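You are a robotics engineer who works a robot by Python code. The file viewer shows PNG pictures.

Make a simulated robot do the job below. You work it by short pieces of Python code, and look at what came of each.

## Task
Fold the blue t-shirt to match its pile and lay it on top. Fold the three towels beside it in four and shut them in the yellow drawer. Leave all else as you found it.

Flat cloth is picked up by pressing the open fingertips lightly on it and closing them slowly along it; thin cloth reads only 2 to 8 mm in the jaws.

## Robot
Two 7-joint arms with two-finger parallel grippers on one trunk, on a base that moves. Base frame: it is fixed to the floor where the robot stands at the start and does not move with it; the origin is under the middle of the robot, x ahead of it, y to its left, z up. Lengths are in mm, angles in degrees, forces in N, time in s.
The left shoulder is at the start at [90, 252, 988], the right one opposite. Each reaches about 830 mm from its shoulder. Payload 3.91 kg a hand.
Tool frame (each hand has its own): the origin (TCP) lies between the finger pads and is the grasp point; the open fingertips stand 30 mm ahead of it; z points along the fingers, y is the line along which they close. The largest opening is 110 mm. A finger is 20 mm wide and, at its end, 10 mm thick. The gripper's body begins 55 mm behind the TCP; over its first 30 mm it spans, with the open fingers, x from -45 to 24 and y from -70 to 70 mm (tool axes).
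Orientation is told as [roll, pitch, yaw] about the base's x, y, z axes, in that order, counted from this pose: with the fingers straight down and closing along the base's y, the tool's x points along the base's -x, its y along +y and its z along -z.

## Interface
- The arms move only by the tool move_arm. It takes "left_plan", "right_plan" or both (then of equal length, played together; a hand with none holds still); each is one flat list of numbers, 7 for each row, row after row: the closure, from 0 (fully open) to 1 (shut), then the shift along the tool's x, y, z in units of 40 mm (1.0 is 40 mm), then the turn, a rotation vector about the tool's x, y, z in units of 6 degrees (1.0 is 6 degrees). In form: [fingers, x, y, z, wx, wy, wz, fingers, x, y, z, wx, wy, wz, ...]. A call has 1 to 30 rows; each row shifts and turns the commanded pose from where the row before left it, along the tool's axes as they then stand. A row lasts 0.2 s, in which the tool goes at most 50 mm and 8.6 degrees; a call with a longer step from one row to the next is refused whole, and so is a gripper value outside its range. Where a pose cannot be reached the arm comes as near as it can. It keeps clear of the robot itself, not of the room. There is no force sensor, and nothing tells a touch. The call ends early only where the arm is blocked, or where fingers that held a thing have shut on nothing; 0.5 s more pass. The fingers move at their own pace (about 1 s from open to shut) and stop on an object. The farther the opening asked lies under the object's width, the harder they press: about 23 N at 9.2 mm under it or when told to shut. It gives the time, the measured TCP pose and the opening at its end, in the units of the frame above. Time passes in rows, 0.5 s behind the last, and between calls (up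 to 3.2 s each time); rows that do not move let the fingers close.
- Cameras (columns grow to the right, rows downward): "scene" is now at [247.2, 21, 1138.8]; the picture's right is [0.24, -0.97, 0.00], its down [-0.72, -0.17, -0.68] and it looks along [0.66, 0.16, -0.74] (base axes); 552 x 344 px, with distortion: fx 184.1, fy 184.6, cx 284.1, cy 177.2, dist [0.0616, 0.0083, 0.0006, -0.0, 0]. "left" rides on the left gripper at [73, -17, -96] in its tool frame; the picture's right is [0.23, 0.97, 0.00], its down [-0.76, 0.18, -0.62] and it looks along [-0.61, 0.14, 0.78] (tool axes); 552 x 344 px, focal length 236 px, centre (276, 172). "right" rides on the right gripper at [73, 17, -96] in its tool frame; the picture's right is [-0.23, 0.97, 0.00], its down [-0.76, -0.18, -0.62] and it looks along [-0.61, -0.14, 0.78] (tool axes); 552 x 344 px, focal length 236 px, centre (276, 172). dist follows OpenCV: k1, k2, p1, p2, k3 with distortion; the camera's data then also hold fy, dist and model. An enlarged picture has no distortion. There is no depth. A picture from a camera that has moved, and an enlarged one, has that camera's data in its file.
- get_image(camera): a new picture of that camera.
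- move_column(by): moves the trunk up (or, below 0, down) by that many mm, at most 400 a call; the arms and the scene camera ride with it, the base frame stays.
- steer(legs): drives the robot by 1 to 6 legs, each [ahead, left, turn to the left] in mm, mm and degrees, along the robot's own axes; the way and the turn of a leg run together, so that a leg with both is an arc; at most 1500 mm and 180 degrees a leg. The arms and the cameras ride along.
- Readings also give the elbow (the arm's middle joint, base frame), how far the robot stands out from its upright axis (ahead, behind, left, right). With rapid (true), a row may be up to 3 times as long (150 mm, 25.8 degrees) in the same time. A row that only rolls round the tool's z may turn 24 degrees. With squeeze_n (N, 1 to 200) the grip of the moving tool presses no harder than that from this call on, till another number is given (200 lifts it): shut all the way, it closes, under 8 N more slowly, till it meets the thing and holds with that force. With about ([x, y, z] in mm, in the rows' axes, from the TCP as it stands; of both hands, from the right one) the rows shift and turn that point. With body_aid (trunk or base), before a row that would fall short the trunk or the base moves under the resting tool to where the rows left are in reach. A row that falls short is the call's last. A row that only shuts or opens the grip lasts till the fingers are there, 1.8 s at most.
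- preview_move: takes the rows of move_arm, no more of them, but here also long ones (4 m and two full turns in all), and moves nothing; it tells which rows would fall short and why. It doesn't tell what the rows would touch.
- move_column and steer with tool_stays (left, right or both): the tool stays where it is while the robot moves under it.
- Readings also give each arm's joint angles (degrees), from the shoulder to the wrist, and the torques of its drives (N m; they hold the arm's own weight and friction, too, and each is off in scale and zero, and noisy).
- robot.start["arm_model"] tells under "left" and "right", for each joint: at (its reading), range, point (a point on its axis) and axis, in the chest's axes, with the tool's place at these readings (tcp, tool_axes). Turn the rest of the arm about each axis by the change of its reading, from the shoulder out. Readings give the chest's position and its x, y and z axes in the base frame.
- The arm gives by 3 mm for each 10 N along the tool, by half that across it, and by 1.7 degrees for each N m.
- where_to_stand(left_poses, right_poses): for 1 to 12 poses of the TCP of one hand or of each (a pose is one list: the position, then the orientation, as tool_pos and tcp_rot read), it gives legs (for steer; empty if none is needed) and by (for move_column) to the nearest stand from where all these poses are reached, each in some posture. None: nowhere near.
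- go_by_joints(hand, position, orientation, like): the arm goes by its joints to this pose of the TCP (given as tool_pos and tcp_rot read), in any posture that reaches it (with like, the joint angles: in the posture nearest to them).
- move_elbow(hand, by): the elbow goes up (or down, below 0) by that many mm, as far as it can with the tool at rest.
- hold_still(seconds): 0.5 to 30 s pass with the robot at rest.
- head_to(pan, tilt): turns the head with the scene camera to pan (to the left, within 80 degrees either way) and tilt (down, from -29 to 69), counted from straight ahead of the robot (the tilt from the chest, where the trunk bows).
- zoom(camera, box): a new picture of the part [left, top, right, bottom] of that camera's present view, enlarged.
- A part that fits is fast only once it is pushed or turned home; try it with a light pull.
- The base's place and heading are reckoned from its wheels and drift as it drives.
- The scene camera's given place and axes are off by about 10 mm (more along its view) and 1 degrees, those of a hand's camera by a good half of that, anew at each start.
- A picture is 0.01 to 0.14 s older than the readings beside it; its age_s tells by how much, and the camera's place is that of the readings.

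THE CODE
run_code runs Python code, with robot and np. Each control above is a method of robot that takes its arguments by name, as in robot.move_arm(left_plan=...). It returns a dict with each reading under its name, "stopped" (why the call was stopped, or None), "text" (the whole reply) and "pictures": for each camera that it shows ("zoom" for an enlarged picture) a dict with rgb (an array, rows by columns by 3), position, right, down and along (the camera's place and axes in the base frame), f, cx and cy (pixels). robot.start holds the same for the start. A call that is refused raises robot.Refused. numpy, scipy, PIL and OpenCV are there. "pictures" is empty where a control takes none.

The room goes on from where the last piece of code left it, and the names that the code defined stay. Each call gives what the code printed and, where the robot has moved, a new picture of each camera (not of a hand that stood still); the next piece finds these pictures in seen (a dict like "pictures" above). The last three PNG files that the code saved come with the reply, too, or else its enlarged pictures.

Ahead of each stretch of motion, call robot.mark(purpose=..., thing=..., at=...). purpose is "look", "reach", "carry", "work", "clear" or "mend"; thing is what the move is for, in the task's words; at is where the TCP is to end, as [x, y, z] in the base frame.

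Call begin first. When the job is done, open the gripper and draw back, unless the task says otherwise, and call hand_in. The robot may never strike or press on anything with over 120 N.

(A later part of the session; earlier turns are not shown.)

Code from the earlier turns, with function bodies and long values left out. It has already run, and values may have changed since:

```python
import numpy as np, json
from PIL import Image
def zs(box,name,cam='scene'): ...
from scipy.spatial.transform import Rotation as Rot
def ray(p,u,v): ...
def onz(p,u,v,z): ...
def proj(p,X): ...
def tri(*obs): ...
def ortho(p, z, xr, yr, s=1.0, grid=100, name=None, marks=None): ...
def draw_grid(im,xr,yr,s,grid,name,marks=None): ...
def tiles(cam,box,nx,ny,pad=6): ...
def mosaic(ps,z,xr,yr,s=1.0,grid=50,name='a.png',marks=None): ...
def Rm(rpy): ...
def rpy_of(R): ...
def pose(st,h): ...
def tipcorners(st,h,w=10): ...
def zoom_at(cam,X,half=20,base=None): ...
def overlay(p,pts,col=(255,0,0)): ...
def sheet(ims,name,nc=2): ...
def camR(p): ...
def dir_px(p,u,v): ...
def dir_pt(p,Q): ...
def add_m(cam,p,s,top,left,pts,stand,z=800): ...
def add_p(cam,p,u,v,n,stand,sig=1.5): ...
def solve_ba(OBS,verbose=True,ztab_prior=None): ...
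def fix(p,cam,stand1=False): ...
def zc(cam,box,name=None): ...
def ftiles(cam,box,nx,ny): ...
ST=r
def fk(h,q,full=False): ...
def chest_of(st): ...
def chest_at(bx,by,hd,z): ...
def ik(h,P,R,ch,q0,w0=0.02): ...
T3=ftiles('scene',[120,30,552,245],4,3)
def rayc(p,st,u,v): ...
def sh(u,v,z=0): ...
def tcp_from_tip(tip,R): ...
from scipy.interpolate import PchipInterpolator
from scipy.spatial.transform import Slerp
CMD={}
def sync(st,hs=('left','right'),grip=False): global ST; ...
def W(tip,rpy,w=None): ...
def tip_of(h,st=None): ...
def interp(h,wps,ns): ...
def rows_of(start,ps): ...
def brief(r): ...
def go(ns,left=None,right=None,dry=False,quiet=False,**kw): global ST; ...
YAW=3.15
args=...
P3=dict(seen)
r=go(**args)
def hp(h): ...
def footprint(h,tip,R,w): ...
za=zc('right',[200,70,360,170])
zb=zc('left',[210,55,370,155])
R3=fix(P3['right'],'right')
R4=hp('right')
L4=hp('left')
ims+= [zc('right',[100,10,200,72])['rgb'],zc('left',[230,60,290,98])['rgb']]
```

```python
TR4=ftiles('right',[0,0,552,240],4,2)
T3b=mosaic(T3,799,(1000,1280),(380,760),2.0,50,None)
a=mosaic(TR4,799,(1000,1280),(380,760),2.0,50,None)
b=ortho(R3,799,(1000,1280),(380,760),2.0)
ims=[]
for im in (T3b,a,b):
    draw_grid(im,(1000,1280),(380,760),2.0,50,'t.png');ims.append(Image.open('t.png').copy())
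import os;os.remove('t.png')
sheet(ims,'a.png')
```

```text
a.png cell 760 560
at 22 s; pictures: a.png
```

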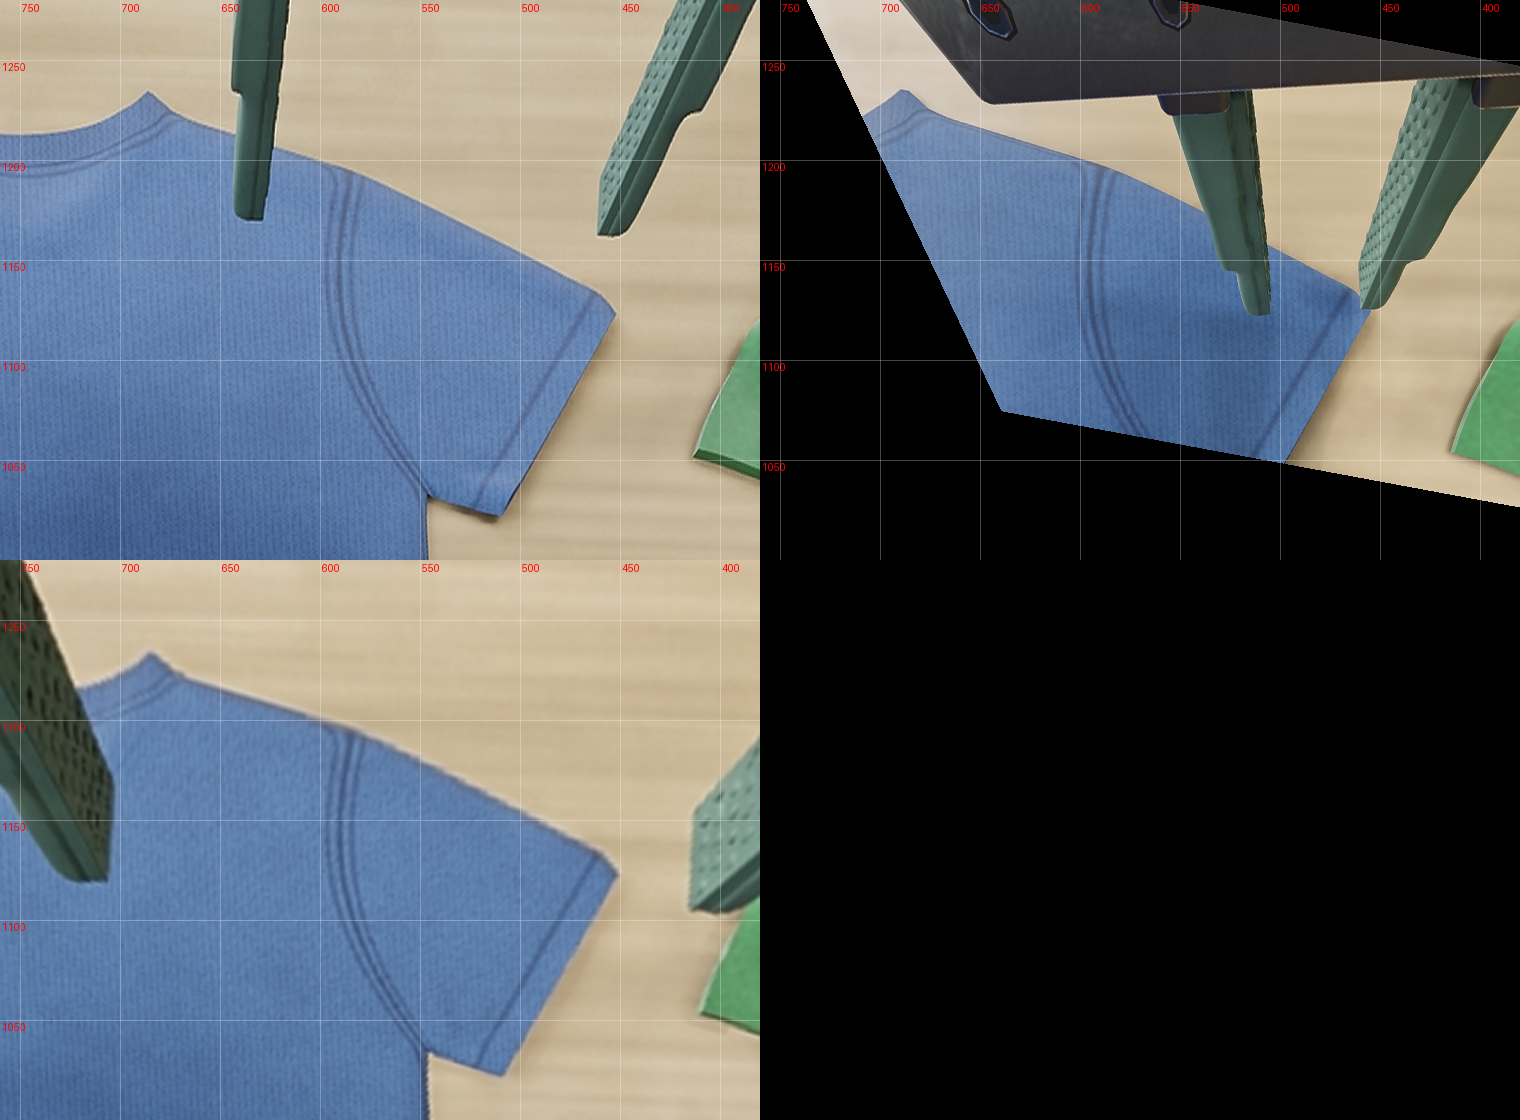

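```python
def both(z,ns,w=None,**k): return go(ns,left=[W(sh(20,-158,z),[0,0,YAW],w)],right=[W(sh(378,-247,z),[0,0,YAW],w)],**k)
r=both(802,[3])
r=both(796,[2])
```

```text
t=23.2 stopped=None
 left: tip [756.5 555.6 803. ] err [-0.2 -1.2  1. ] rot [0.0, 0.0, 3.4] w 36.2 elb [852.0, 849.1, 1023.0] q [ 104   -9  -94  101 -105   92  -63] tq [15.34, -2.73, 5.39, 1.87, 0.07, 0.06, 0.09]
 right: tip [1119.4  487.7  805.2] err [0.4 0.  3.2] rot [0.1, -0.1, 3.2] w 36.2 elb [838.9, 363.0, 1056.0] q [ 109   16  -86   48  -98   85 -154] tq [18.78, -0.67, 4.81, 0.89, -0.14, -0.29, 0.04] 
 chest [514.2, 695.4, 1120.2]
t=23.8 stopped=None
 left: tip [756.9 555.8 800. ] err [ 0.2 -1.   4. ] rot [0.0, -0.1, 3.4] w 36.0 elb [852.1, 849.0, 1022.0] q [ 103   -9  -94  101 -106   91  -63] tq [13.16, -2.73, 3.69, 0.76, 0.05, -0.13, 0.01]
 right: tip [1119.5  487.6  804.9] err [ 0.5 -0.   8.9] rot [0.0, -0.3, 3.0] w 36.2 elb [839.0, 364.1, 1056.0] q [ 109   16  -86   48  -98   85 -154] tq [12.29, -1.29, 3.19, -0.14, -0.13, -0.76, -0.01] 
 chest [512.9, 695.9, 1120.6]
at 24 s; pictures: scene, right, left
```

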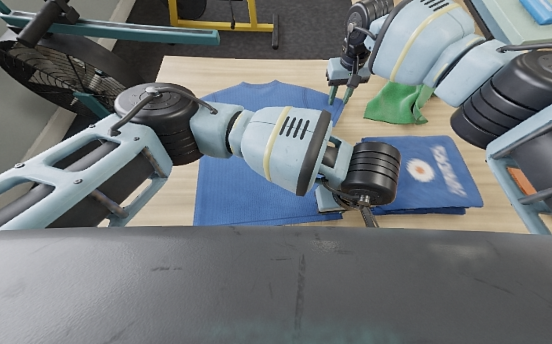

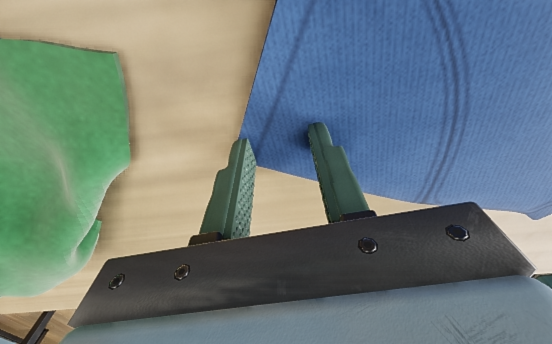

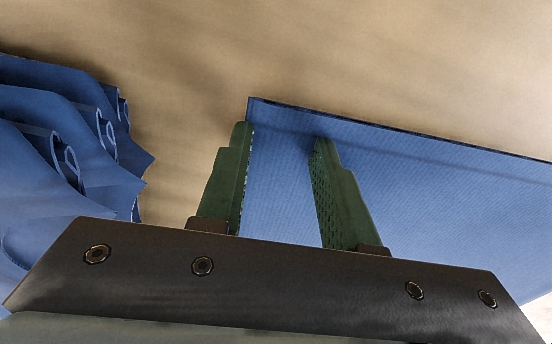

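```python
robot.mark(purpose='work',thing='blue t-shirt: fold right side in',at=list(sh(378,-232,830)))
r=go([6,2,2],left=[W(sh(20,-147,796.5),[0,0,YAW],14),W(sh(20,-142,797),[0,0,YAW],0),None],right=[W(sh(378,-236,799.5),[0,0,YAW],14),W(sh(378,-231,800),[0,0,YAW],0),None])
def look(box=(190,70,390,195),name='a.png',hs=('left','right')):
    global HZ
    HZ={h:zc(h,box) for h in hs}
    sheet([HZ[h]['rgb'] for h in hs],name)
look()
```

```text
t=26.0 stopped=None
 left: tip [755.8 570.2 800.2] err [ 0.  -2.6  3.2] rot [-0.2, -0.4, 3.2] w 4.0 elb [856.0, 862.9, 1022.0] q [ 104   -6  -94  105 -106   91  -62] tq [13.89, -1.55, 4.13, 1.23, 0.06, 0.18, 0.03]
 right: tip [1119.   503.1  805.5] err [ 0.8 -0.6  5.5] rot [-0.1, -0.5, 3.1] w 2.2 elb [840.8, 371.1, 1056.0] q [ 109   15  -86   49  -99   85 -152] tq [16.14, -1.76, 4.8, 0.8, 0.2, -0.4, 0.23] 
 chest [513.6, 695.4, 1120.2]
a.png cell 552 344
at 26 s; pictures: scene, right, left, a.png
```

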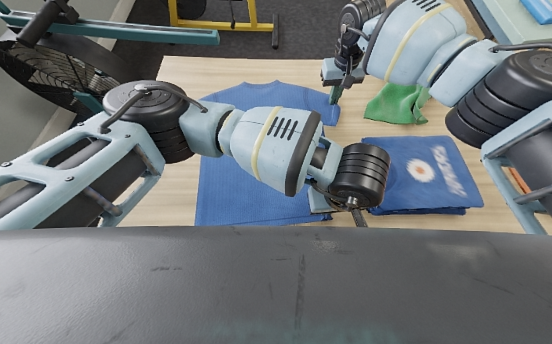

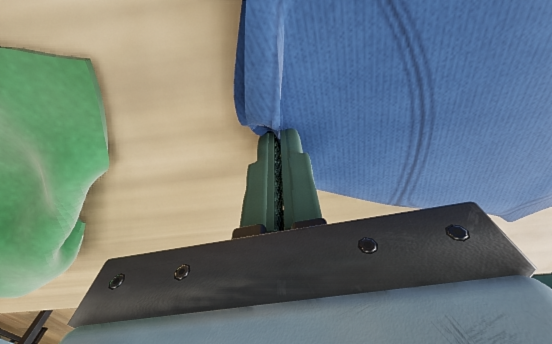

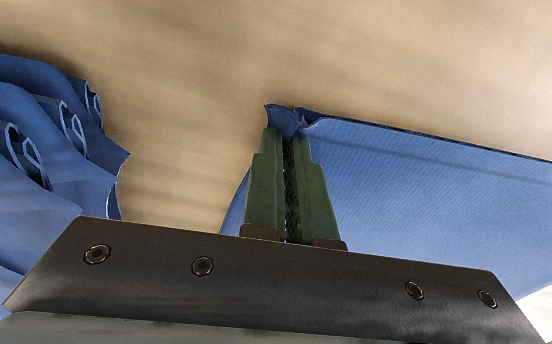

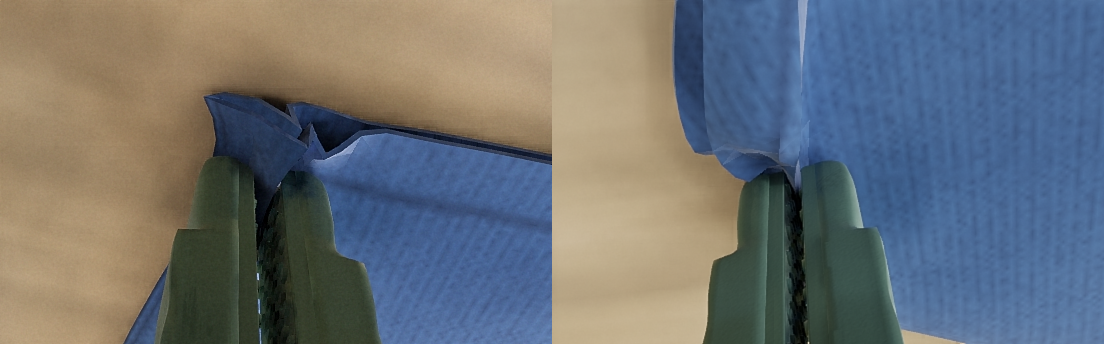

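```python
def arc(u,v0,rad,z0,z1,hgt,rpy0,rpy1,k=6,sgn=1,du=0):
    out=[]
    for i in range(1,k+1):
        a=np.pi*i/k;f=i/k
        out.append(W(sh(u+du*f,v0-sgn*rad*np.cos(a),z0+(z1-z0)*f+hgt*np.sin(a)),np.array(rpy0)*(1-f)+np.array(rpy1)*f))
    return out
args=dict(ns=[3,2,2,2,2,3],left=arc(20,-100,41,800,812,32,[0,0,YAW],[-35,0,YAW]),right=arc(378,-100,130,805,818,100,[0,0,YAW],[0,-20,YAW]))
go(**args,dry=True)
r=go(**args)
```

```text
left max step 12.2 2.9
right max step 34.1 1.7
every row is in reach
t=29.4 stopped=None
 left: tip [751.7 654.4 813.4] err [ 0.5 -1.3  1.4] rot [-35.0, -0.3, 3.2] w 4.0 elb [818.0, 1079.1, 971.0] q [  92   31  -92  138 -132   64  -66] tq [12.52, 0.14, 3.8, 3.39, -0.02, -0.49, 0.01]
 right: tip [1104.1  764.8  820. ] err [0.4 0.5 2. ] rot [0.2, -20.4, 3.0] w 2.2 elb [841.0, 517.0, 1061.1] q [ 110  -10  -92   50 -113   73 -122] tq [18.42, -1.83, 5.72, -0.42, -0.5, -0.42, 0.08] 
 chest [514.3, 695.2, 1120.4]
at 30 s; pictures: scene, right, left
```

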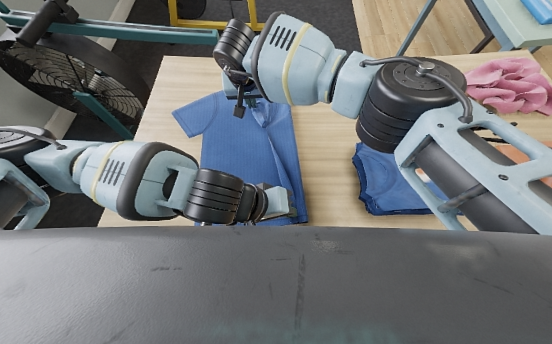

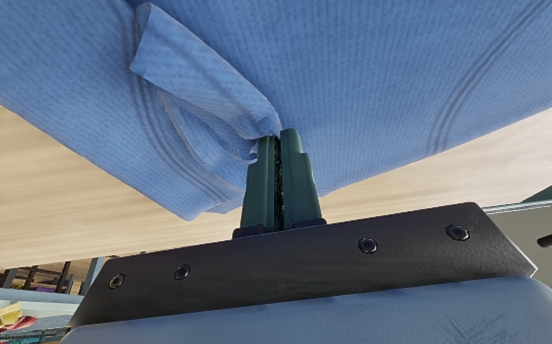

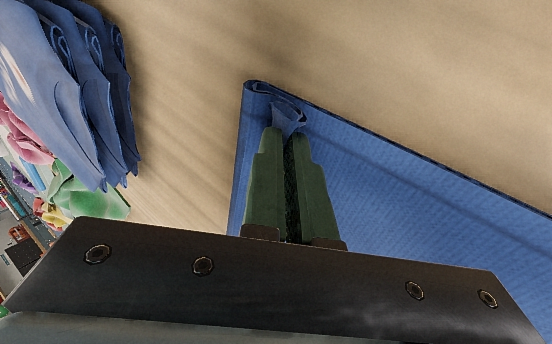

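```python
def shirt_marks(): return [sh(u,v) for u in range(0,501,50) for v in(-97,97)]
Tm=ftiles('scene',[150,40,400,235],3,3)
im1=mosaic(Tm,802,(690,1280),(480,1040),1.4,50,'a.png',marks=shirt_marks())
Tl=ftiles('left',[100,0,552,240],3,2)
mosaic(Tl,802,(690,900),(520,800),2.5,50,'b.png',marks=shirt_marks())
Tr=ftiles('right',[0,0,552,240],3,2)
mosaic(Tr,802,(1000,1280),(550,950),2.0,50,'c.png',marks=shirt_marks());
```

```text
at 32 s; pictures: a.png, b.png, c.png
```

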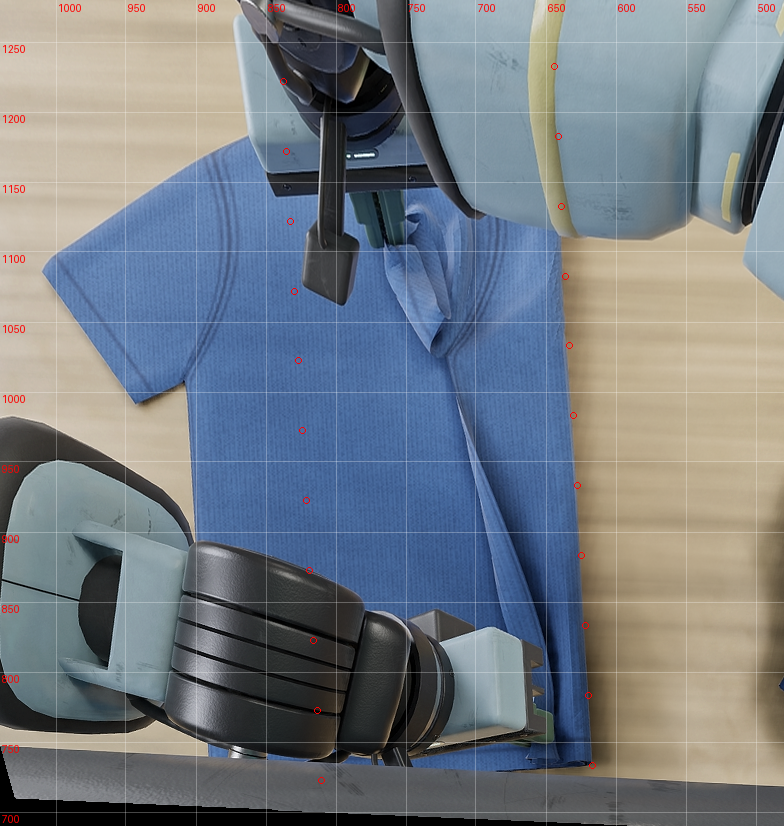

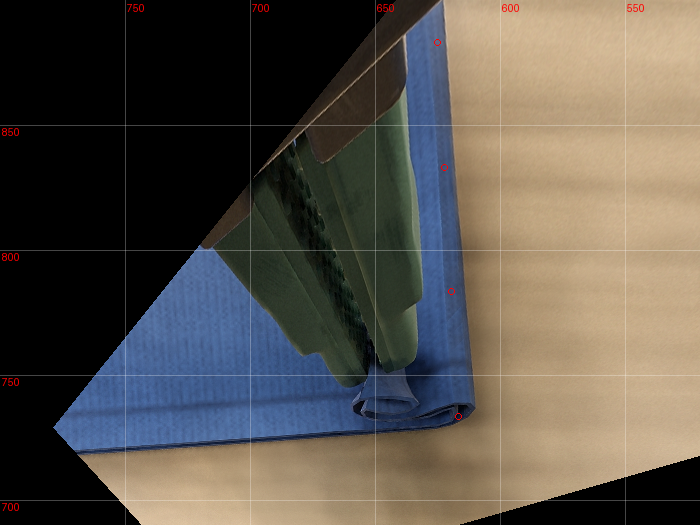

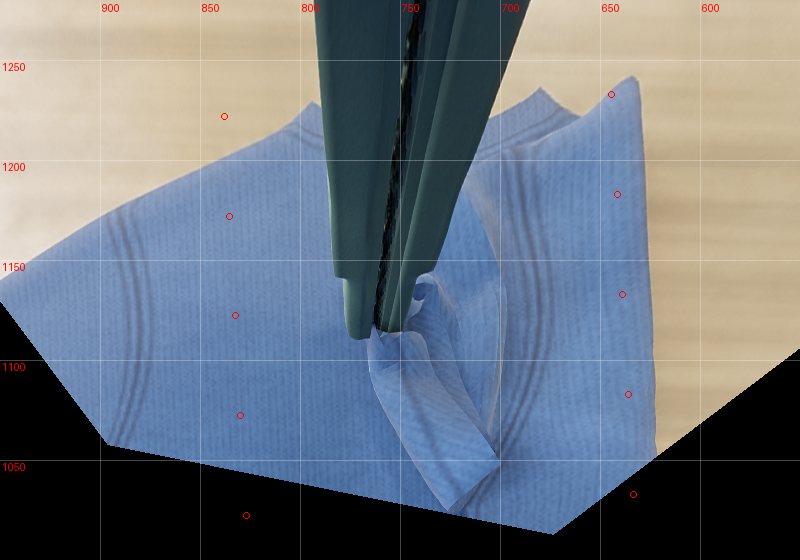

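```python
robot.mark(purpose='clear',thing='blue t-shirt',at=list(sh(378,100,870)))
args=dict(ns=[3,5,2],left=[W(sh(20,-48,815),[-25,0,YAW],26),W(sh(20,0,810),[-5,0,YAW],30),W(sh(24,15,840),[0,0,YAW],36)],
 right=[W(sh(378,42,818),[0,-22,YAW],26),W(sh(372,92,817),[0,-32,YAW],30),W(sh(365,98,850),[0,-32,YAW],36)])
go(**args,dry=True)
```

```text
left max step 20.9 4.0
right max step 22.3 2.0
every row is in reach
at 32 s; pictures: scene
```

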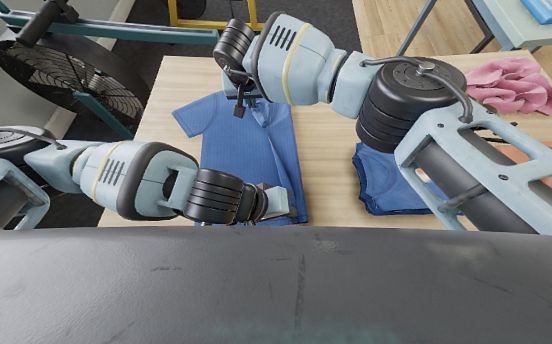

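```python
r=go(**args)
```

```text
t=34.5 stopped=None
 left: tip [750.7 729.  841.2] err [-0.5 -0.8  1.2] rot [-0.2, -0.3, 3.2] w 35.5 elb [865.1, 1016.0, 1045.9] q [ 107   20  -91  135 -102   94  -59] tq [14.54, -1.13, 4.4, 1.01, 0.04, 0.06, 0.08]
 right: tip [1086.6  831.3  852. ] err [-0.4 -0.1  2. ] rot [-0.1, -32.4, 3.4] w 36.0 elb [833.1, 551.1, 1076.8] q [ 113  -17  -96   55 -123   71 -107] tq [17.38, -1.64, 6.2, -0.54, -0.47, -0.17, 0.13] 
 chest [513.9, 695.4, 1121.7]
at 35 s; pictures: scene, right, left
```

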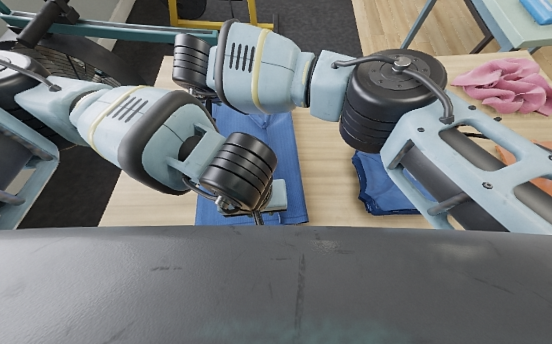

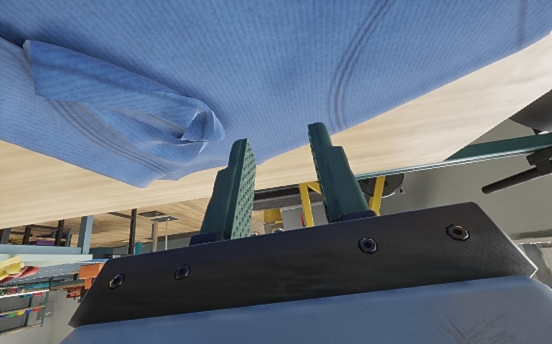

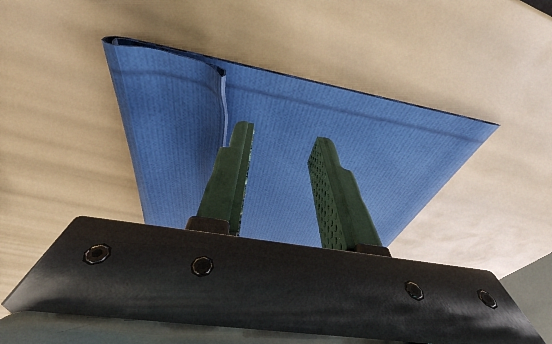

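```python
a=zc('right',[10,20,260,200]);b=zc('scene',[220,95,320,160]);c=zc('left',[90,20,290,160])
Tr=ftiles('right',[0,0,552,240],3,2)
im=mosaic(Tr,806,(980,1250),(600,950),1.5,50,'b.png',marks=shirt_marks());
sheet([a['rgb'],b['rgb'],c['rgb']],'a.png')
```

```text
a.png cell 552 347
at 35 s; pictures: b.png, a.png
```

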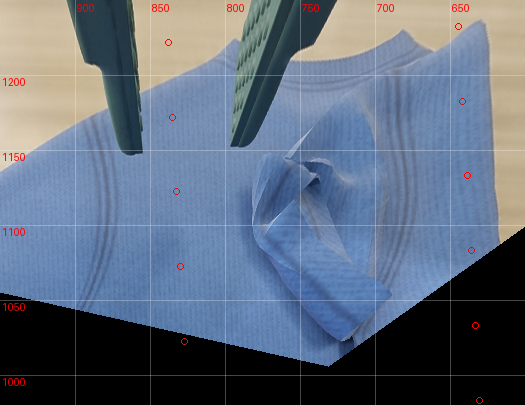

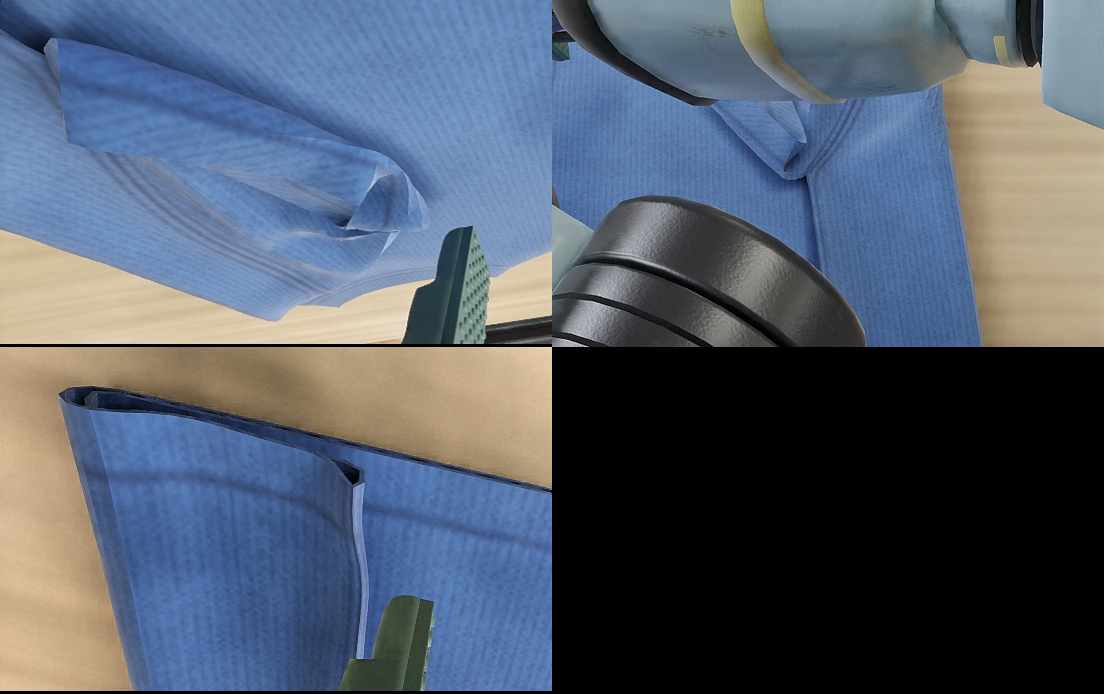

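```python
robot.mark(purpose='reach',thing='blue t-shirt: left side',at=list(sh(373,255,828)))
args=dict(ns=[7,8],left=[W(sh(130,250,880),[0,0,15],32),W(sh(373,255,825),[0,0,YAW+32],26)],
 right=[W(sh(200,70,885),[0,-14,YAW],34),W(sh(20,162,825),[0,0,YAW],30)])
P=go(**args,dry=True)
```

```text
left max step 50.6 2.5
right max step 31.4 2.6
left hand would fall short: row 3, 4 (row 3: joint 4 at its end (1 is at the shoulder); short by 46.0 mm and 2.0 degrees; another posture of the arm reaches the last pose; with body_aid the robot looks for a place from which the rows are in reach)
right hand would fall short: row 15 (row 15: the arm would meet the robot's body; short by 31.0 mm and 2.0 degrees; no clear posture reaches the last pose from here; it does with the base -141.0 mm ahead and 141.0 to the left; with body_aid the robot looks for a place from which the rows are in reach)
at 35 s; pictures: scene
```

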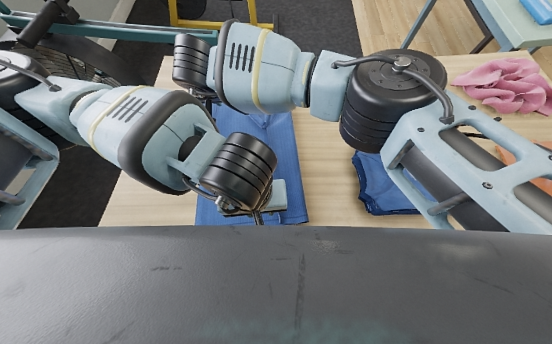

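```python
for pit in (8,15):
    args=dict(ns=[8,8],left=[W(sh(190,200,880),[0,0,15],32),W(sh(373,255,825),[0,0,YAW+32],26)],
     right=[W(sh(190,70,885),[0,-10,YAW],34),W(sh(22,162,800),[0,pit,YAW],30)])
    P=go(**args,dry=True)
```

```text
left max step 37.9 2.5
right max step 32.1 2.8
right hand would fall short: row 16 (row 16: the arm would meet the robot's body; short by 20.0 mm and 1.0 degrees; no clear posture reaches the last pose from here; it does with the base -141.0 mm ahead and 141.0 to the left; with body_aid the robot looks for a place from which the rows are in reach)
left max step 37.9 2.5
right max step 31.9 3.1
right hand would fall short: row 16 (row 16: the arm would meet the robot's body; short by 19.0 mm and 2.0 degrees; no clear posture reaches the last pose from here; it does with the base -141.0 mm ahead and 141.0 to the left; with body_aid the robot looks for a place from which the rows are in reach)
at 35 s; pictures: scene
```

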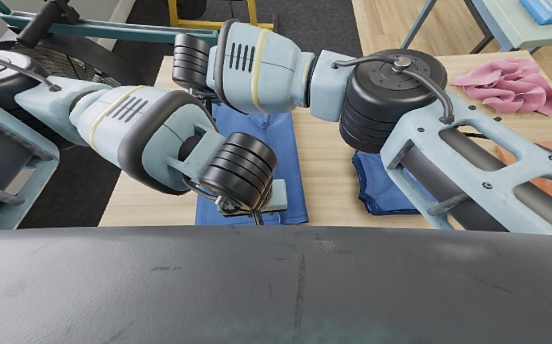

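```python
r=robot.steer(legs=[[-8,55,0]]);sync(r);brief(r);print(r['robot x, y, heading'])
args=dict(ns=[8,8],left=[W(sh(190,215,880),[0,0,15],32),W(sh(373,255,825),[0,0,YAW+32],26)],
     right=[W(sh(190,100,885),[0,-12,YAW],34),W(sh(20,162,800),[0,0,YAW],30)])
P=go(**args,dry=True)
```

```text
t=36.0 stopped=None
 left: tip [745.3 783.2 840.8] err [0. 0. 0.] rot [-0.3, -0.3, 3.3] w 35.5 elb [859.0, 1069.9, 1046.0] q [ 107   20  -91  135 -102   94  -59] tq [14.66, -0.67, 4.4, 1.42, 0.03, -0.05, 0.03]
 right: tip [1081.3  886.3  851.7] err [0. 0. 0.] rot [-0.1, -32.4, 3.4] w 36.0 elb [826.9, 605.2, 1077.1] q [ 113  -17  -96   55 -123   71 -107] tq [17.84, -1.7, 6.62, -0.07, -0.68, -0.25, 0.07] 
 chest [508.3, 749.9, 1121.5]
[455.7, 753.0, -2.9]
left max step 33.4 2.5
right max step 30.2 2.6
every row is in reach
at 36 s; pictures: scene, right, left
```

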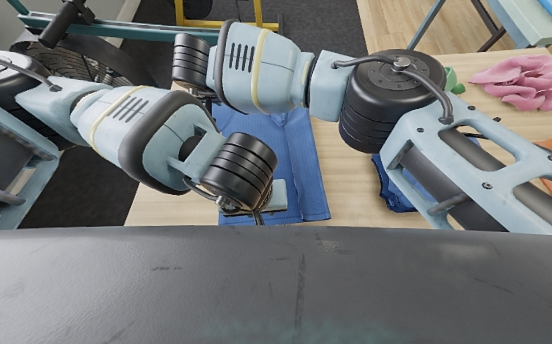

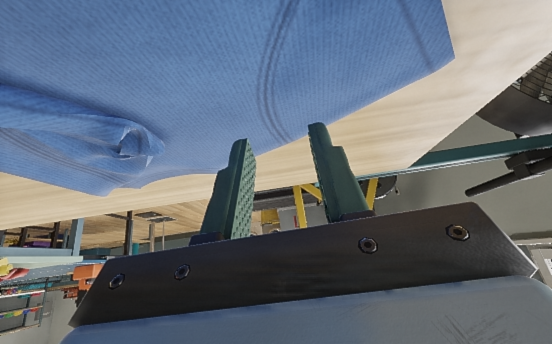

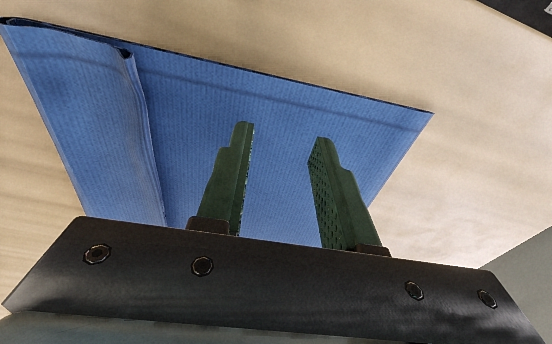

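```python
args=dict(ns=[8,8],left=[W(sh(190,285,880),[0,0,15],32),W(sh(373,255,825),[0,0,YAW+32],26)],
     right=[W(sh(210,55,885),[0,-12,YAW],34),W(sh(20,162,825),[0,0,YAW],30)])
P=go(**args,dry=True)
r=go(**args)
def fp_view(h,tip,w,box=(190,60,390,185)):
    z=zc(h,box);return overlay(z,footprint(h,tip,CMD[h][1],w))
sheet([fp_view('left',sh(373,255,800),26),fp_view('right',sh(20,162,800),30)],'a.png')
```

```text
left max step 47.7 2.5
right max step 37.3 2.6
every row is in reach
t=40.3 stopped=None
 left: tip [1086.3  988.3  825.1] err [-0.2 -0.3  0.1] rot [-0.1, -0.1, 34.9] w 26.5 elb [829.0, 1159.0, 1066.0] q [ 109   36  -85   73  -97   87 -106] tq [21.41, 1.06, 5.12, 0.76, 0.06, 0.02, 0.04]
 right: tip [740.4 876.3 825.2] err [ 1.3 -0.   0.2] rot [0.0, -0.2, 3.1] w 30.0 elb [828.9, 581.0, 1044.9] q [ 107  -12  -94  103 -102   91  -71] tq [12.86, -2.35, 8.38, 0.66, -0.17, -0.18, 0.08] 
 chest [508.4, 749.7, 1121.8]
a.png cell 552 344
at 40 s; pictures: scene, right, left, a.png
```

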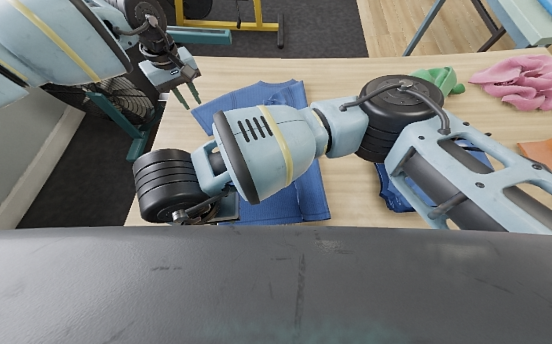

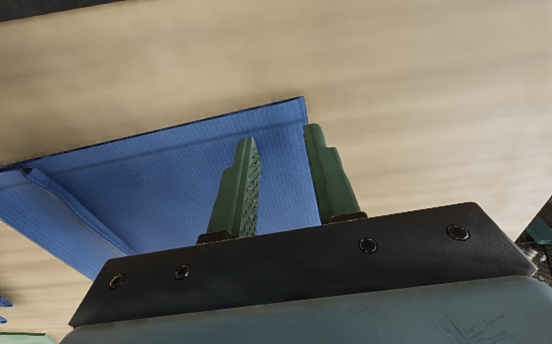

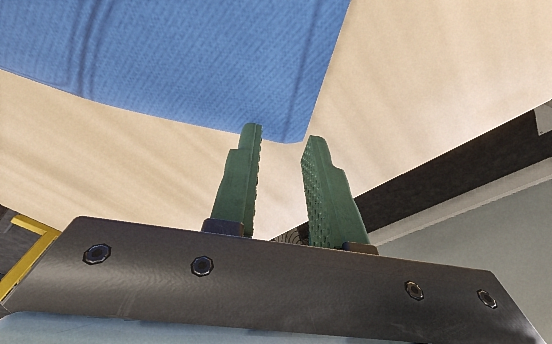

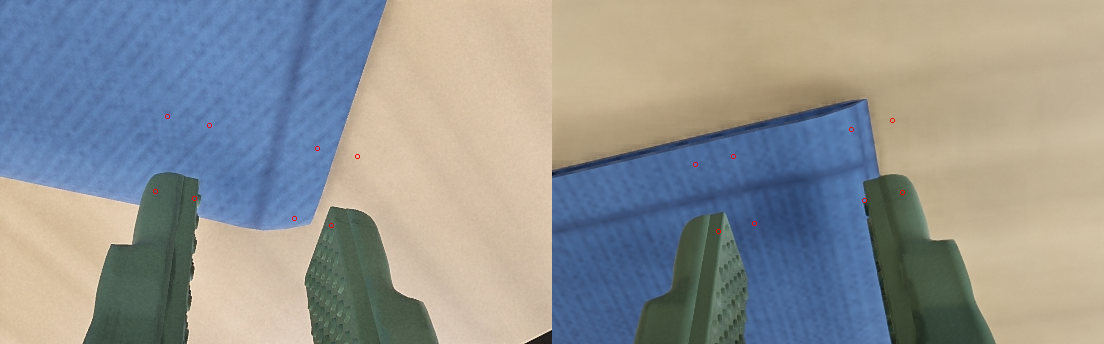

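```python
def touch_and_pinch(spec,n_down=3,press=3.5,nclose=5,wend=12,quiet=False):
    """spec[h]=(tip xyz at expected contact, R, opening, unit vector along which the hand drifts while closing or None)"""
    hs=list(spec)
    Rr={h:(spec[h][1] if np.shape(spec[h][1])==(3,3) else Rm(spec[h][1])) for h in hs}
    tip={h:np.array(spec[h][0],float) for h in hs}
    dz=np.array([0,0,1.])
    r=go([n_down,1],**{h:[W(tip[h]+1.5*dz,Rr[h],spec[h][2]),W(tip[h]-press*dz,Rr[h])] for h in hs},quiet=True)
    for it in range(4):
        e={h:(tip_of(h,r)-tip_of(h))[2] for h in hs}
        print('press',{h:(round(e[h],1),round(tip_of(h,r)[2],1)) for h in hs})
        low=[h for h in hs if e[h]<2.6]
        if not low: break
        r=go([1],**{h:[W(tip_of(h)-3*dz,Rr[h])] for h in low},quiet=True)
    wp={}
    for h in hs:
        zc_=tip_of(h,r)[2]-press-0.5
        t=tip_of(h);t[2]=zc_;w=spec[h][2];d=np.zeros(3) if spec[h][3] is None else np.array(spec[h][3],float)
        wp[h]=[W(t+d*(w-wend)/2,Rr[h],wend),W(t+d*(w-3)/2,Rr[h],0),None]
    return go([nclose,1,1],**wp,quiet=quiet)
Rl=Rm([0,0,YAW+32]);Rr_=Rm([0,0,YAW])
r=touch_and_pinch(dict(left=(sh(369,252,803),Rl,26,-Rl[:,1]),right=(sh(24,161,800),Rr_,30,-Rr_[:,1])))
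look()
```

```text
press {'left': (np.float64(0.2), np.float64(799.7)), 'right': (np.float64(7.7), np.float64(804.2))}
press {'left': (np.float64(1.5), np.float64(798.0)), 'right': (np.float64(7.7), np.float64(804.2))}
press {'left': (np.float64(4.1), np.float64(797.6)), 'right': (np.float64(7.7), np.float64(804.2))}
t=45.2 stopped=None
 left: tip [1088.7  976.4  797.5] err [-0.5  0.4  3.9] rot [-0.1, -0.2, 35.0] w 2.0 elb [834.0, 1145.8, 1053.2] q [ 107   34  -86   70  -99   84 -106] tq [17.51, -0.6, 3.62, 0.62, 0.11, -0.36, 0.05]
 right: tip [744.5 863.1 804.5] err [0.7 1.  4.3] rot [0.2, -0.1, 3.4] w 4.8 elb [831.1, 566.0, 1035.1] q [ 106  -10  -96  104 -104   89  -72] tq [10.67, -1.29, 4.65, 0.43, 0.03, 0.4, 0.11] 
 chest [507.1, 749.7, 1122.0]
a.png cell 552 344
at 45 s; pictures: scene, right, left, a.png
```

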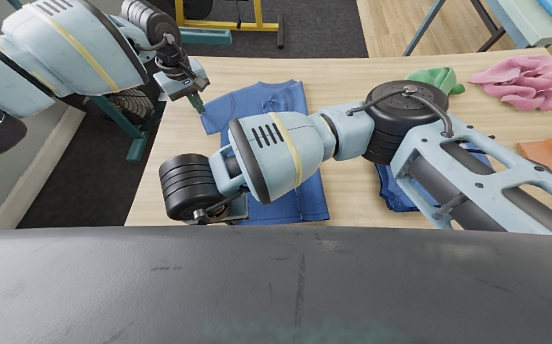

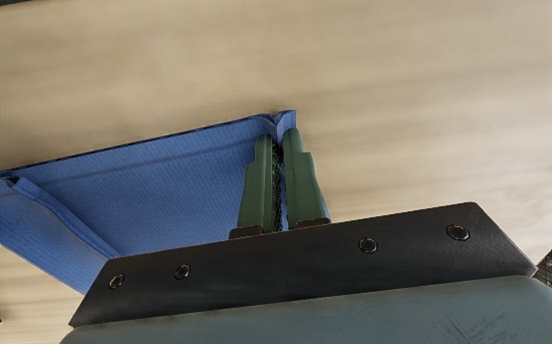

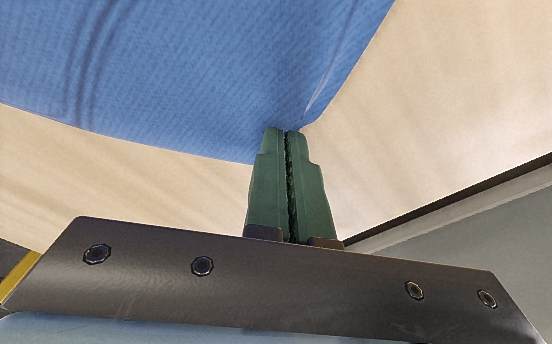

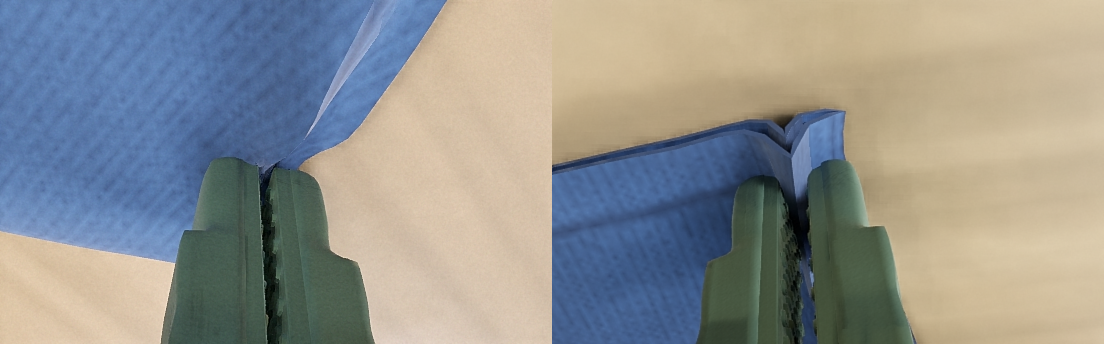

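```python
robot.mark(purpose='work',thing='blue t-shirt: fold left side in',at=list(sh(376,-42,845)))
args=dict(ns=[3,2,2,2,2,3],left=arc(376,100,142,798,818,105,[0,0,YAW+32],[28,-30,YAW-12],sgn=-1),right=arc(24,100,47,804,816,36,[0,0,YAW],[35,0,YAW],sgn=-1))
P=go(**args,dry=True)
print(tip_of('left'),sh(376,241),P['left'][-1][0]-190*P['left'][-1][1][:,2])
```

```text
left max step 38.3 4.8
right max step 13.8 2.9
every row is in reach
[1089.22  975.99  793.6 ] [1090.19  974.8     0.  ] [993.88 605.11 986.22]
at 45 s; pictures: scene
```

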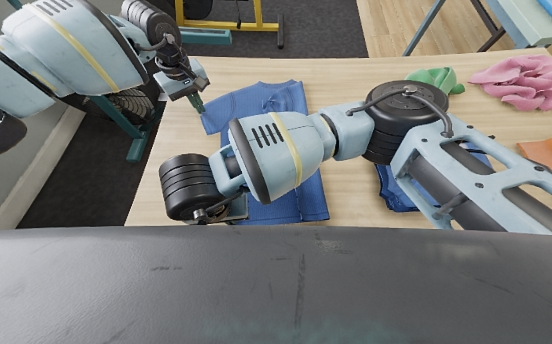

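```python
r=go(**args)
Tm=ftiles('scene',[170,60,400,235],3,3)
im1=mosaic(Tm,803,(690,1280),(520,1000),1.4,50,'a.png',marks=shirt_marks())
```

```text
t=48.6 stopped=None
 left: tip [1105.6  691.7  818.2] err [-0.2 -0.5  0.2] rot [28.1, -30.0, -9.0] w 1.8 elb [838.1, 859.0, 1066.1] q [ 112  -17 -108   44 -122   86 -110] tq [20.82, -2.08, 3.03, -1.87, -0.32, 0.15, 0.01]
 right: tip [750.1 767.  816.1] err [ 1.  -0.8  0.1] rot [35.0, 0.1, 3.2] w 4.5 elb [773.1, 333.2, 981.1] q [  93   32  -90  134 -118   60  -84] tq [11.59, -0.25, 6.78, 3.32, -0.16, -0.58, 0.11] 
 chest [508.7, 749.9, 1121.1]
at 49 s; pictures: scene, right, left, a.png
```

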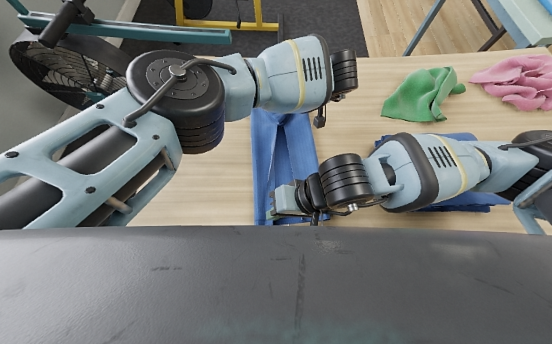

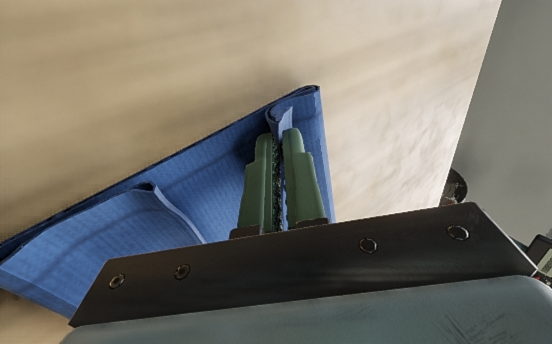

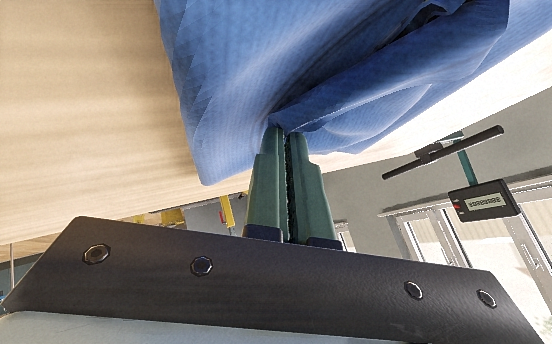

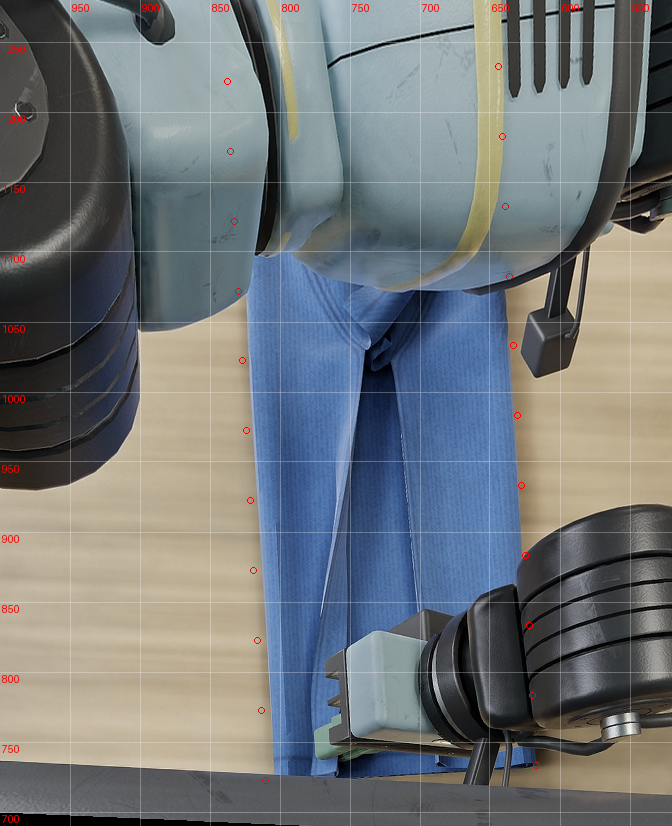

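```python
robot.mark(purpose='clear',thing='blue t-shirt',at=list(sh(340,-90,890)))
args=dict(ns=[3,5,3],right=[W(sh(24,42,819),[25,0,YAW],26),W(sh(24,2,815),[5,0,YAW],28),W(sh(40,-25,860),[0,0,YAW],36)],
 left=[W(sh(371,-51,818),[22,-30,YAW-12],22),W(sh(352,-92,816),[5,-30,YAW-12],26),W(sh(352,-92,865),[0,-28,YAW-8],36)])
go(**args,dry=True)
r=go(**args)
```

```text
left max step 22.9 3.4
right max step 23.8 4.0
every row is in reach
t=51.3 stopped=None
 left: tip [1084.5  640.5  864.8] err [-0.  -0.5 -0.2] rot [0.2, -27.9, -5.0] w 36.5 elb [865.2, 933.0, 1088.9] q [ 115   -4  -95   67 -118   75 -107] tq [21.06, -1.06, 4.81, -0.67, -0.32, -0.06, 0.07]
 right: tip [770.2 690.2 860.3] err [ 0.9 -0.5  0.3] rot [0.0, -0.2, 3.2] w 35.8 elb [824.8, 387.0, 1068.1] q [111  22 -90 131 -97  93 -77] tq [12.82, -0.33, 7.18, 0.84, -0.08, -0.15, 0.04] 
 chest [508.2, 749.5, 1121.8]
at 51 s; pictures: scene, right, left
```

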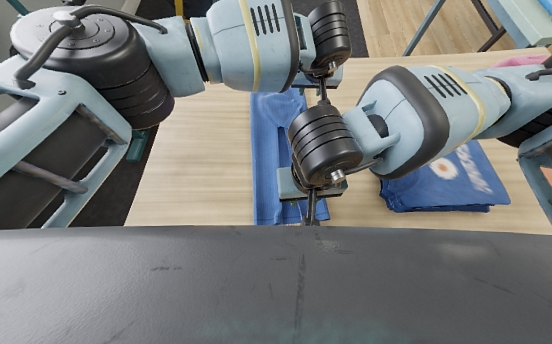

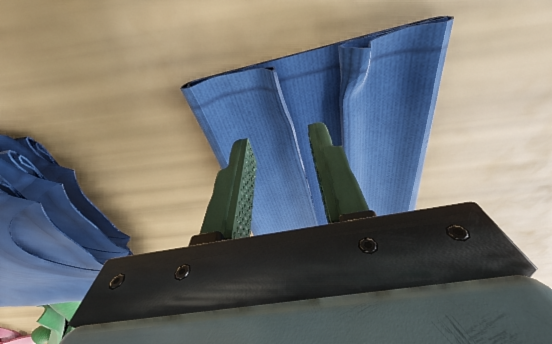

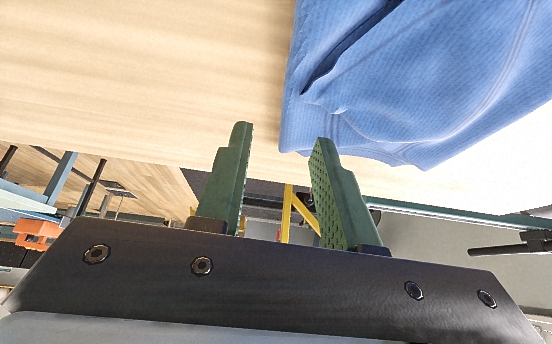

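```python
qL=np.array(ST['left_joint angles']);qR=np.array(ST['right_joint angles'])
RLs=Rm([0,20,YAW+110]);RRs=Rm([0,20,YAW-110])
Ry=lambda a:Rot.from_euler('y',a,degrees=True).as_matrix()
Rz=lambda a:Rot.from_euler('z',a,degrees=True).as_matrix()
Rx=lambda a:Rot.from_euler('x',a,degrees=True).as_matrix()
def test(tests,bx,by,hd,zc_):
    ch=chest_at(bx,by,hd,zc_);print('--',bx,by,hd,zc_)
    for h,tip,R in tests:
        if np.shape(R)!=(3,3): R=Rm(R)
        q0=np.array([108,20,-88,80,-105,85,-100.])
        q,e,er,el=ik(h,tcp_from_tip(tip,R),R,ch,q0)
        wr=ch[1].T@(tcp_from_tip(tip,R)-190*R[:,2]-ch[0])
        print(h,np.round(tip),'err',round(e,1),round(er,1),'q',q.round(),'elb',el.round(),'wrist in chest',wr.round())
tt=[('left',sh(470,72,800),RLs),('right',sh(470,-72,805),RRs)]
test(tt,520,750,-2.9,1121);test(tt,520,750,2,1121);test(tt,520,750,-2.9,1060);test(tt,500,750,2,1060);test(tt,540,750,2,1121)
RLe=Ry(-45)@Rm([0,20,YAW+80]);RRe=Ry(-45)@Rm([0,20,YAW-80])
tt=[('left',sh(36,72,815),RLe),('right',sh(36,-72,820),RRe)]
test(tt,330,740,2,1060);test(tt,330,740,2,1121)
```

```text
-- 520 750 -2.9 1121
left [1193.  811.  800.] err 0.0 0.0 q [ 100.   19.  -75.   59. -100.   71.  -27.] elb [ 914. 1061. 1021.] wrist in chest [575. 163. 170.]
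right [1201.  667.  805.] err 0.0 0.0 q [103.   6. -75.  39. -95.  73. -47.] elb [ 898.  472. 1037.] wrist in chest [ 599. -121.  188.]
-- 520 750 2 1121
left [1193.  811.  800.] err 0.0 0.0 q [101.   9. -76.  48. -99.  71. -33.] elb [ 898. 1037. 1027.] wrist in chest [585. 108. 175.]
right [1201.  667.  805.] err 0.0 0.0 q [101.  17. -75.  52. -96.  73. -40.] elb [ 913.  441. 1029.] wrist in chest [ 588. -177.  182.]
-- 520 750 -2.9 1060
left [1193.  811.  800.] err 0.0 0.0 q [ 109.   22.  -72.   68. -100.   78.  -22.] elb [ 929. 1079.  981.] wrist in chest [512. 163. 264.]
right [1201.  667.  805.] err 0.0 0.0 q [112.  11. -73.  52. -95.  79. -39.] elb [912. 442. 996.] wrist in chest [ 535. -121.  285.]
-- 500 750 2 1060
left [1193.  811.  800.] err 0.0 0.0 q [112.   9. -73.  49. -98.  77. -32.] elb [ 899. 1038.  995.] wrist in chest [538. 107. 281.]
right [1201.  667.  805.] err 0.0 0.0 q [112.  17. -73.  53. -94.  79. -38.] elb [913. 441. 996.] wrist in chest [ 541. -178.  289.]
-- 540 750 2 1121
left [1193.  811.  800.] err 0.0 0.0 q [ 100.   13.  -75.   58. -101.   72.  -27.] elb [ 913. 1060. 1019.] wrist in chest [567. 109. 166.]
right [1201.  667.  805.] err 0.0 0.0 q [100.  21. -75.  61. -97.  73. -35.] elb [ 926.  419. 1024.] wrist in chest [ 570. -177.  173.]
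-- 330 740 2 1060
left [760. 787. 815.] err 0.0 0.0 q [  74.   29.  -64.  141. -161.   94.  -25.] elb [ 608. 1138.  829.] wrist in chest [245. 112.  47.]
right [768. 644. 820.] err 18.4 4.0 q [ 101.   49.  -84.  142. -143.   77.  -15.] elb [654. 269. 964.] wrist in chest [ 242. -180.   58.]
-- 330 740 2 1121
left [760. 787. 815.] err 0.9 0.8 q [ 110.   31. -114.  134. -162.   71.   15.] elb [ 677. 1151. 1059.] wrist in chest [289. 112. -23.]
right [768. 644. 820.] err 0.0 0.0 q [  67.   47.  -68.  140. -161.   77.  -27.] elb [577. 271. 928.] wrist in chest [ 287. -180.  -11.]
at 51 s; pictures: none, as the robot has not moved
```

```python
robot.mark(purpose='reach',thing='blue t-shirt: shoulders',at=list(sh(470,72,830)))
r=robot.steer(legs=[[62,0,0]]);sync(r);print(r['robot x, y, heading'],r['clock'])
args=dict(ns=[8,8],left=[W(sh(440,85,900),[0,-4,YAW+52],34),W(sh(468,76,845),RLs,32)],right=[W(sh(290,-110,900),[0,8,YAW-55],34),W(sh(468,-76,850),RRs,32)])
P=go(**args,dry=True)
```

```text
[516.0, 746.8, -2.9] 52.8
left max step 35.2 8.0
right max step 31.1 7.0
every row is in reach
at 53 s; pictures: scene, right, left
```

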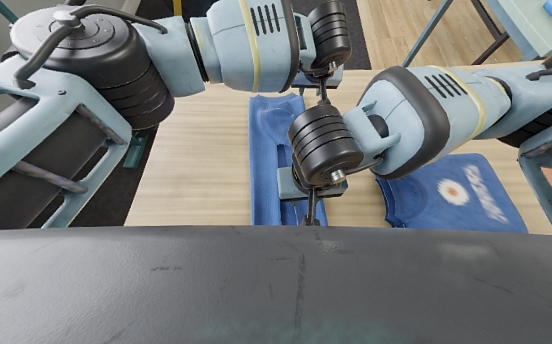

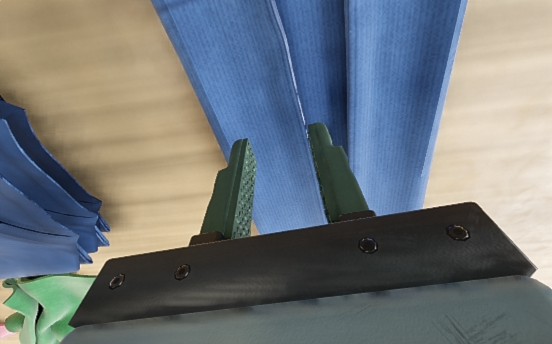

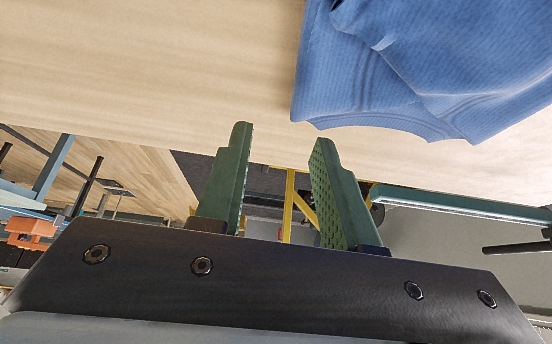

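```python
L5=fix(seen['left'],'left')
r=go(**args)
sheet([fp_view('left',sh(468,76,805),32,(150,30,430,205)),fp_view('right',sh(468,-76,805),32,(150,30,430,205))],'a.png')
Tm=ftiles('scene',[220,50,380,235],2,3)
im1=mosaic(Tm,805,(760,1280),(560,900),1.6,50,'b.png',marks=shirt_marks())
```

```text
t=57.0 stopped=None
 left: tip [1191.8  814.9  845. ] err [ 0.6 -0.2 -0. ] rot [0.2, 19.9, 113.4] w 33.5 elb [919.2, 1073.0, 1042.1] q [105  21 -74  63 -98  75 -24] tq [23.47, -0.39, 4.69, 1.9, 0.15, -0.24, 0.0]
 right: tip [1199.8  663.6  849.2] err [ 0.3  0.3 -0.8] rot [-0.2, 20.1, -106.9] w 32.8 elb [903.0, 453.1, 1061.9] q [109   9 -78  45 -90  76 -43] tq [21.31, -1.26, 5.72, 2.12, 0.09, -0.28, 0.08] 
 chest [570.3, 746.6, 1121.5]
a.png cell 552 344
at 57 s; pictures: scene, right, left, a.png, b.png
```

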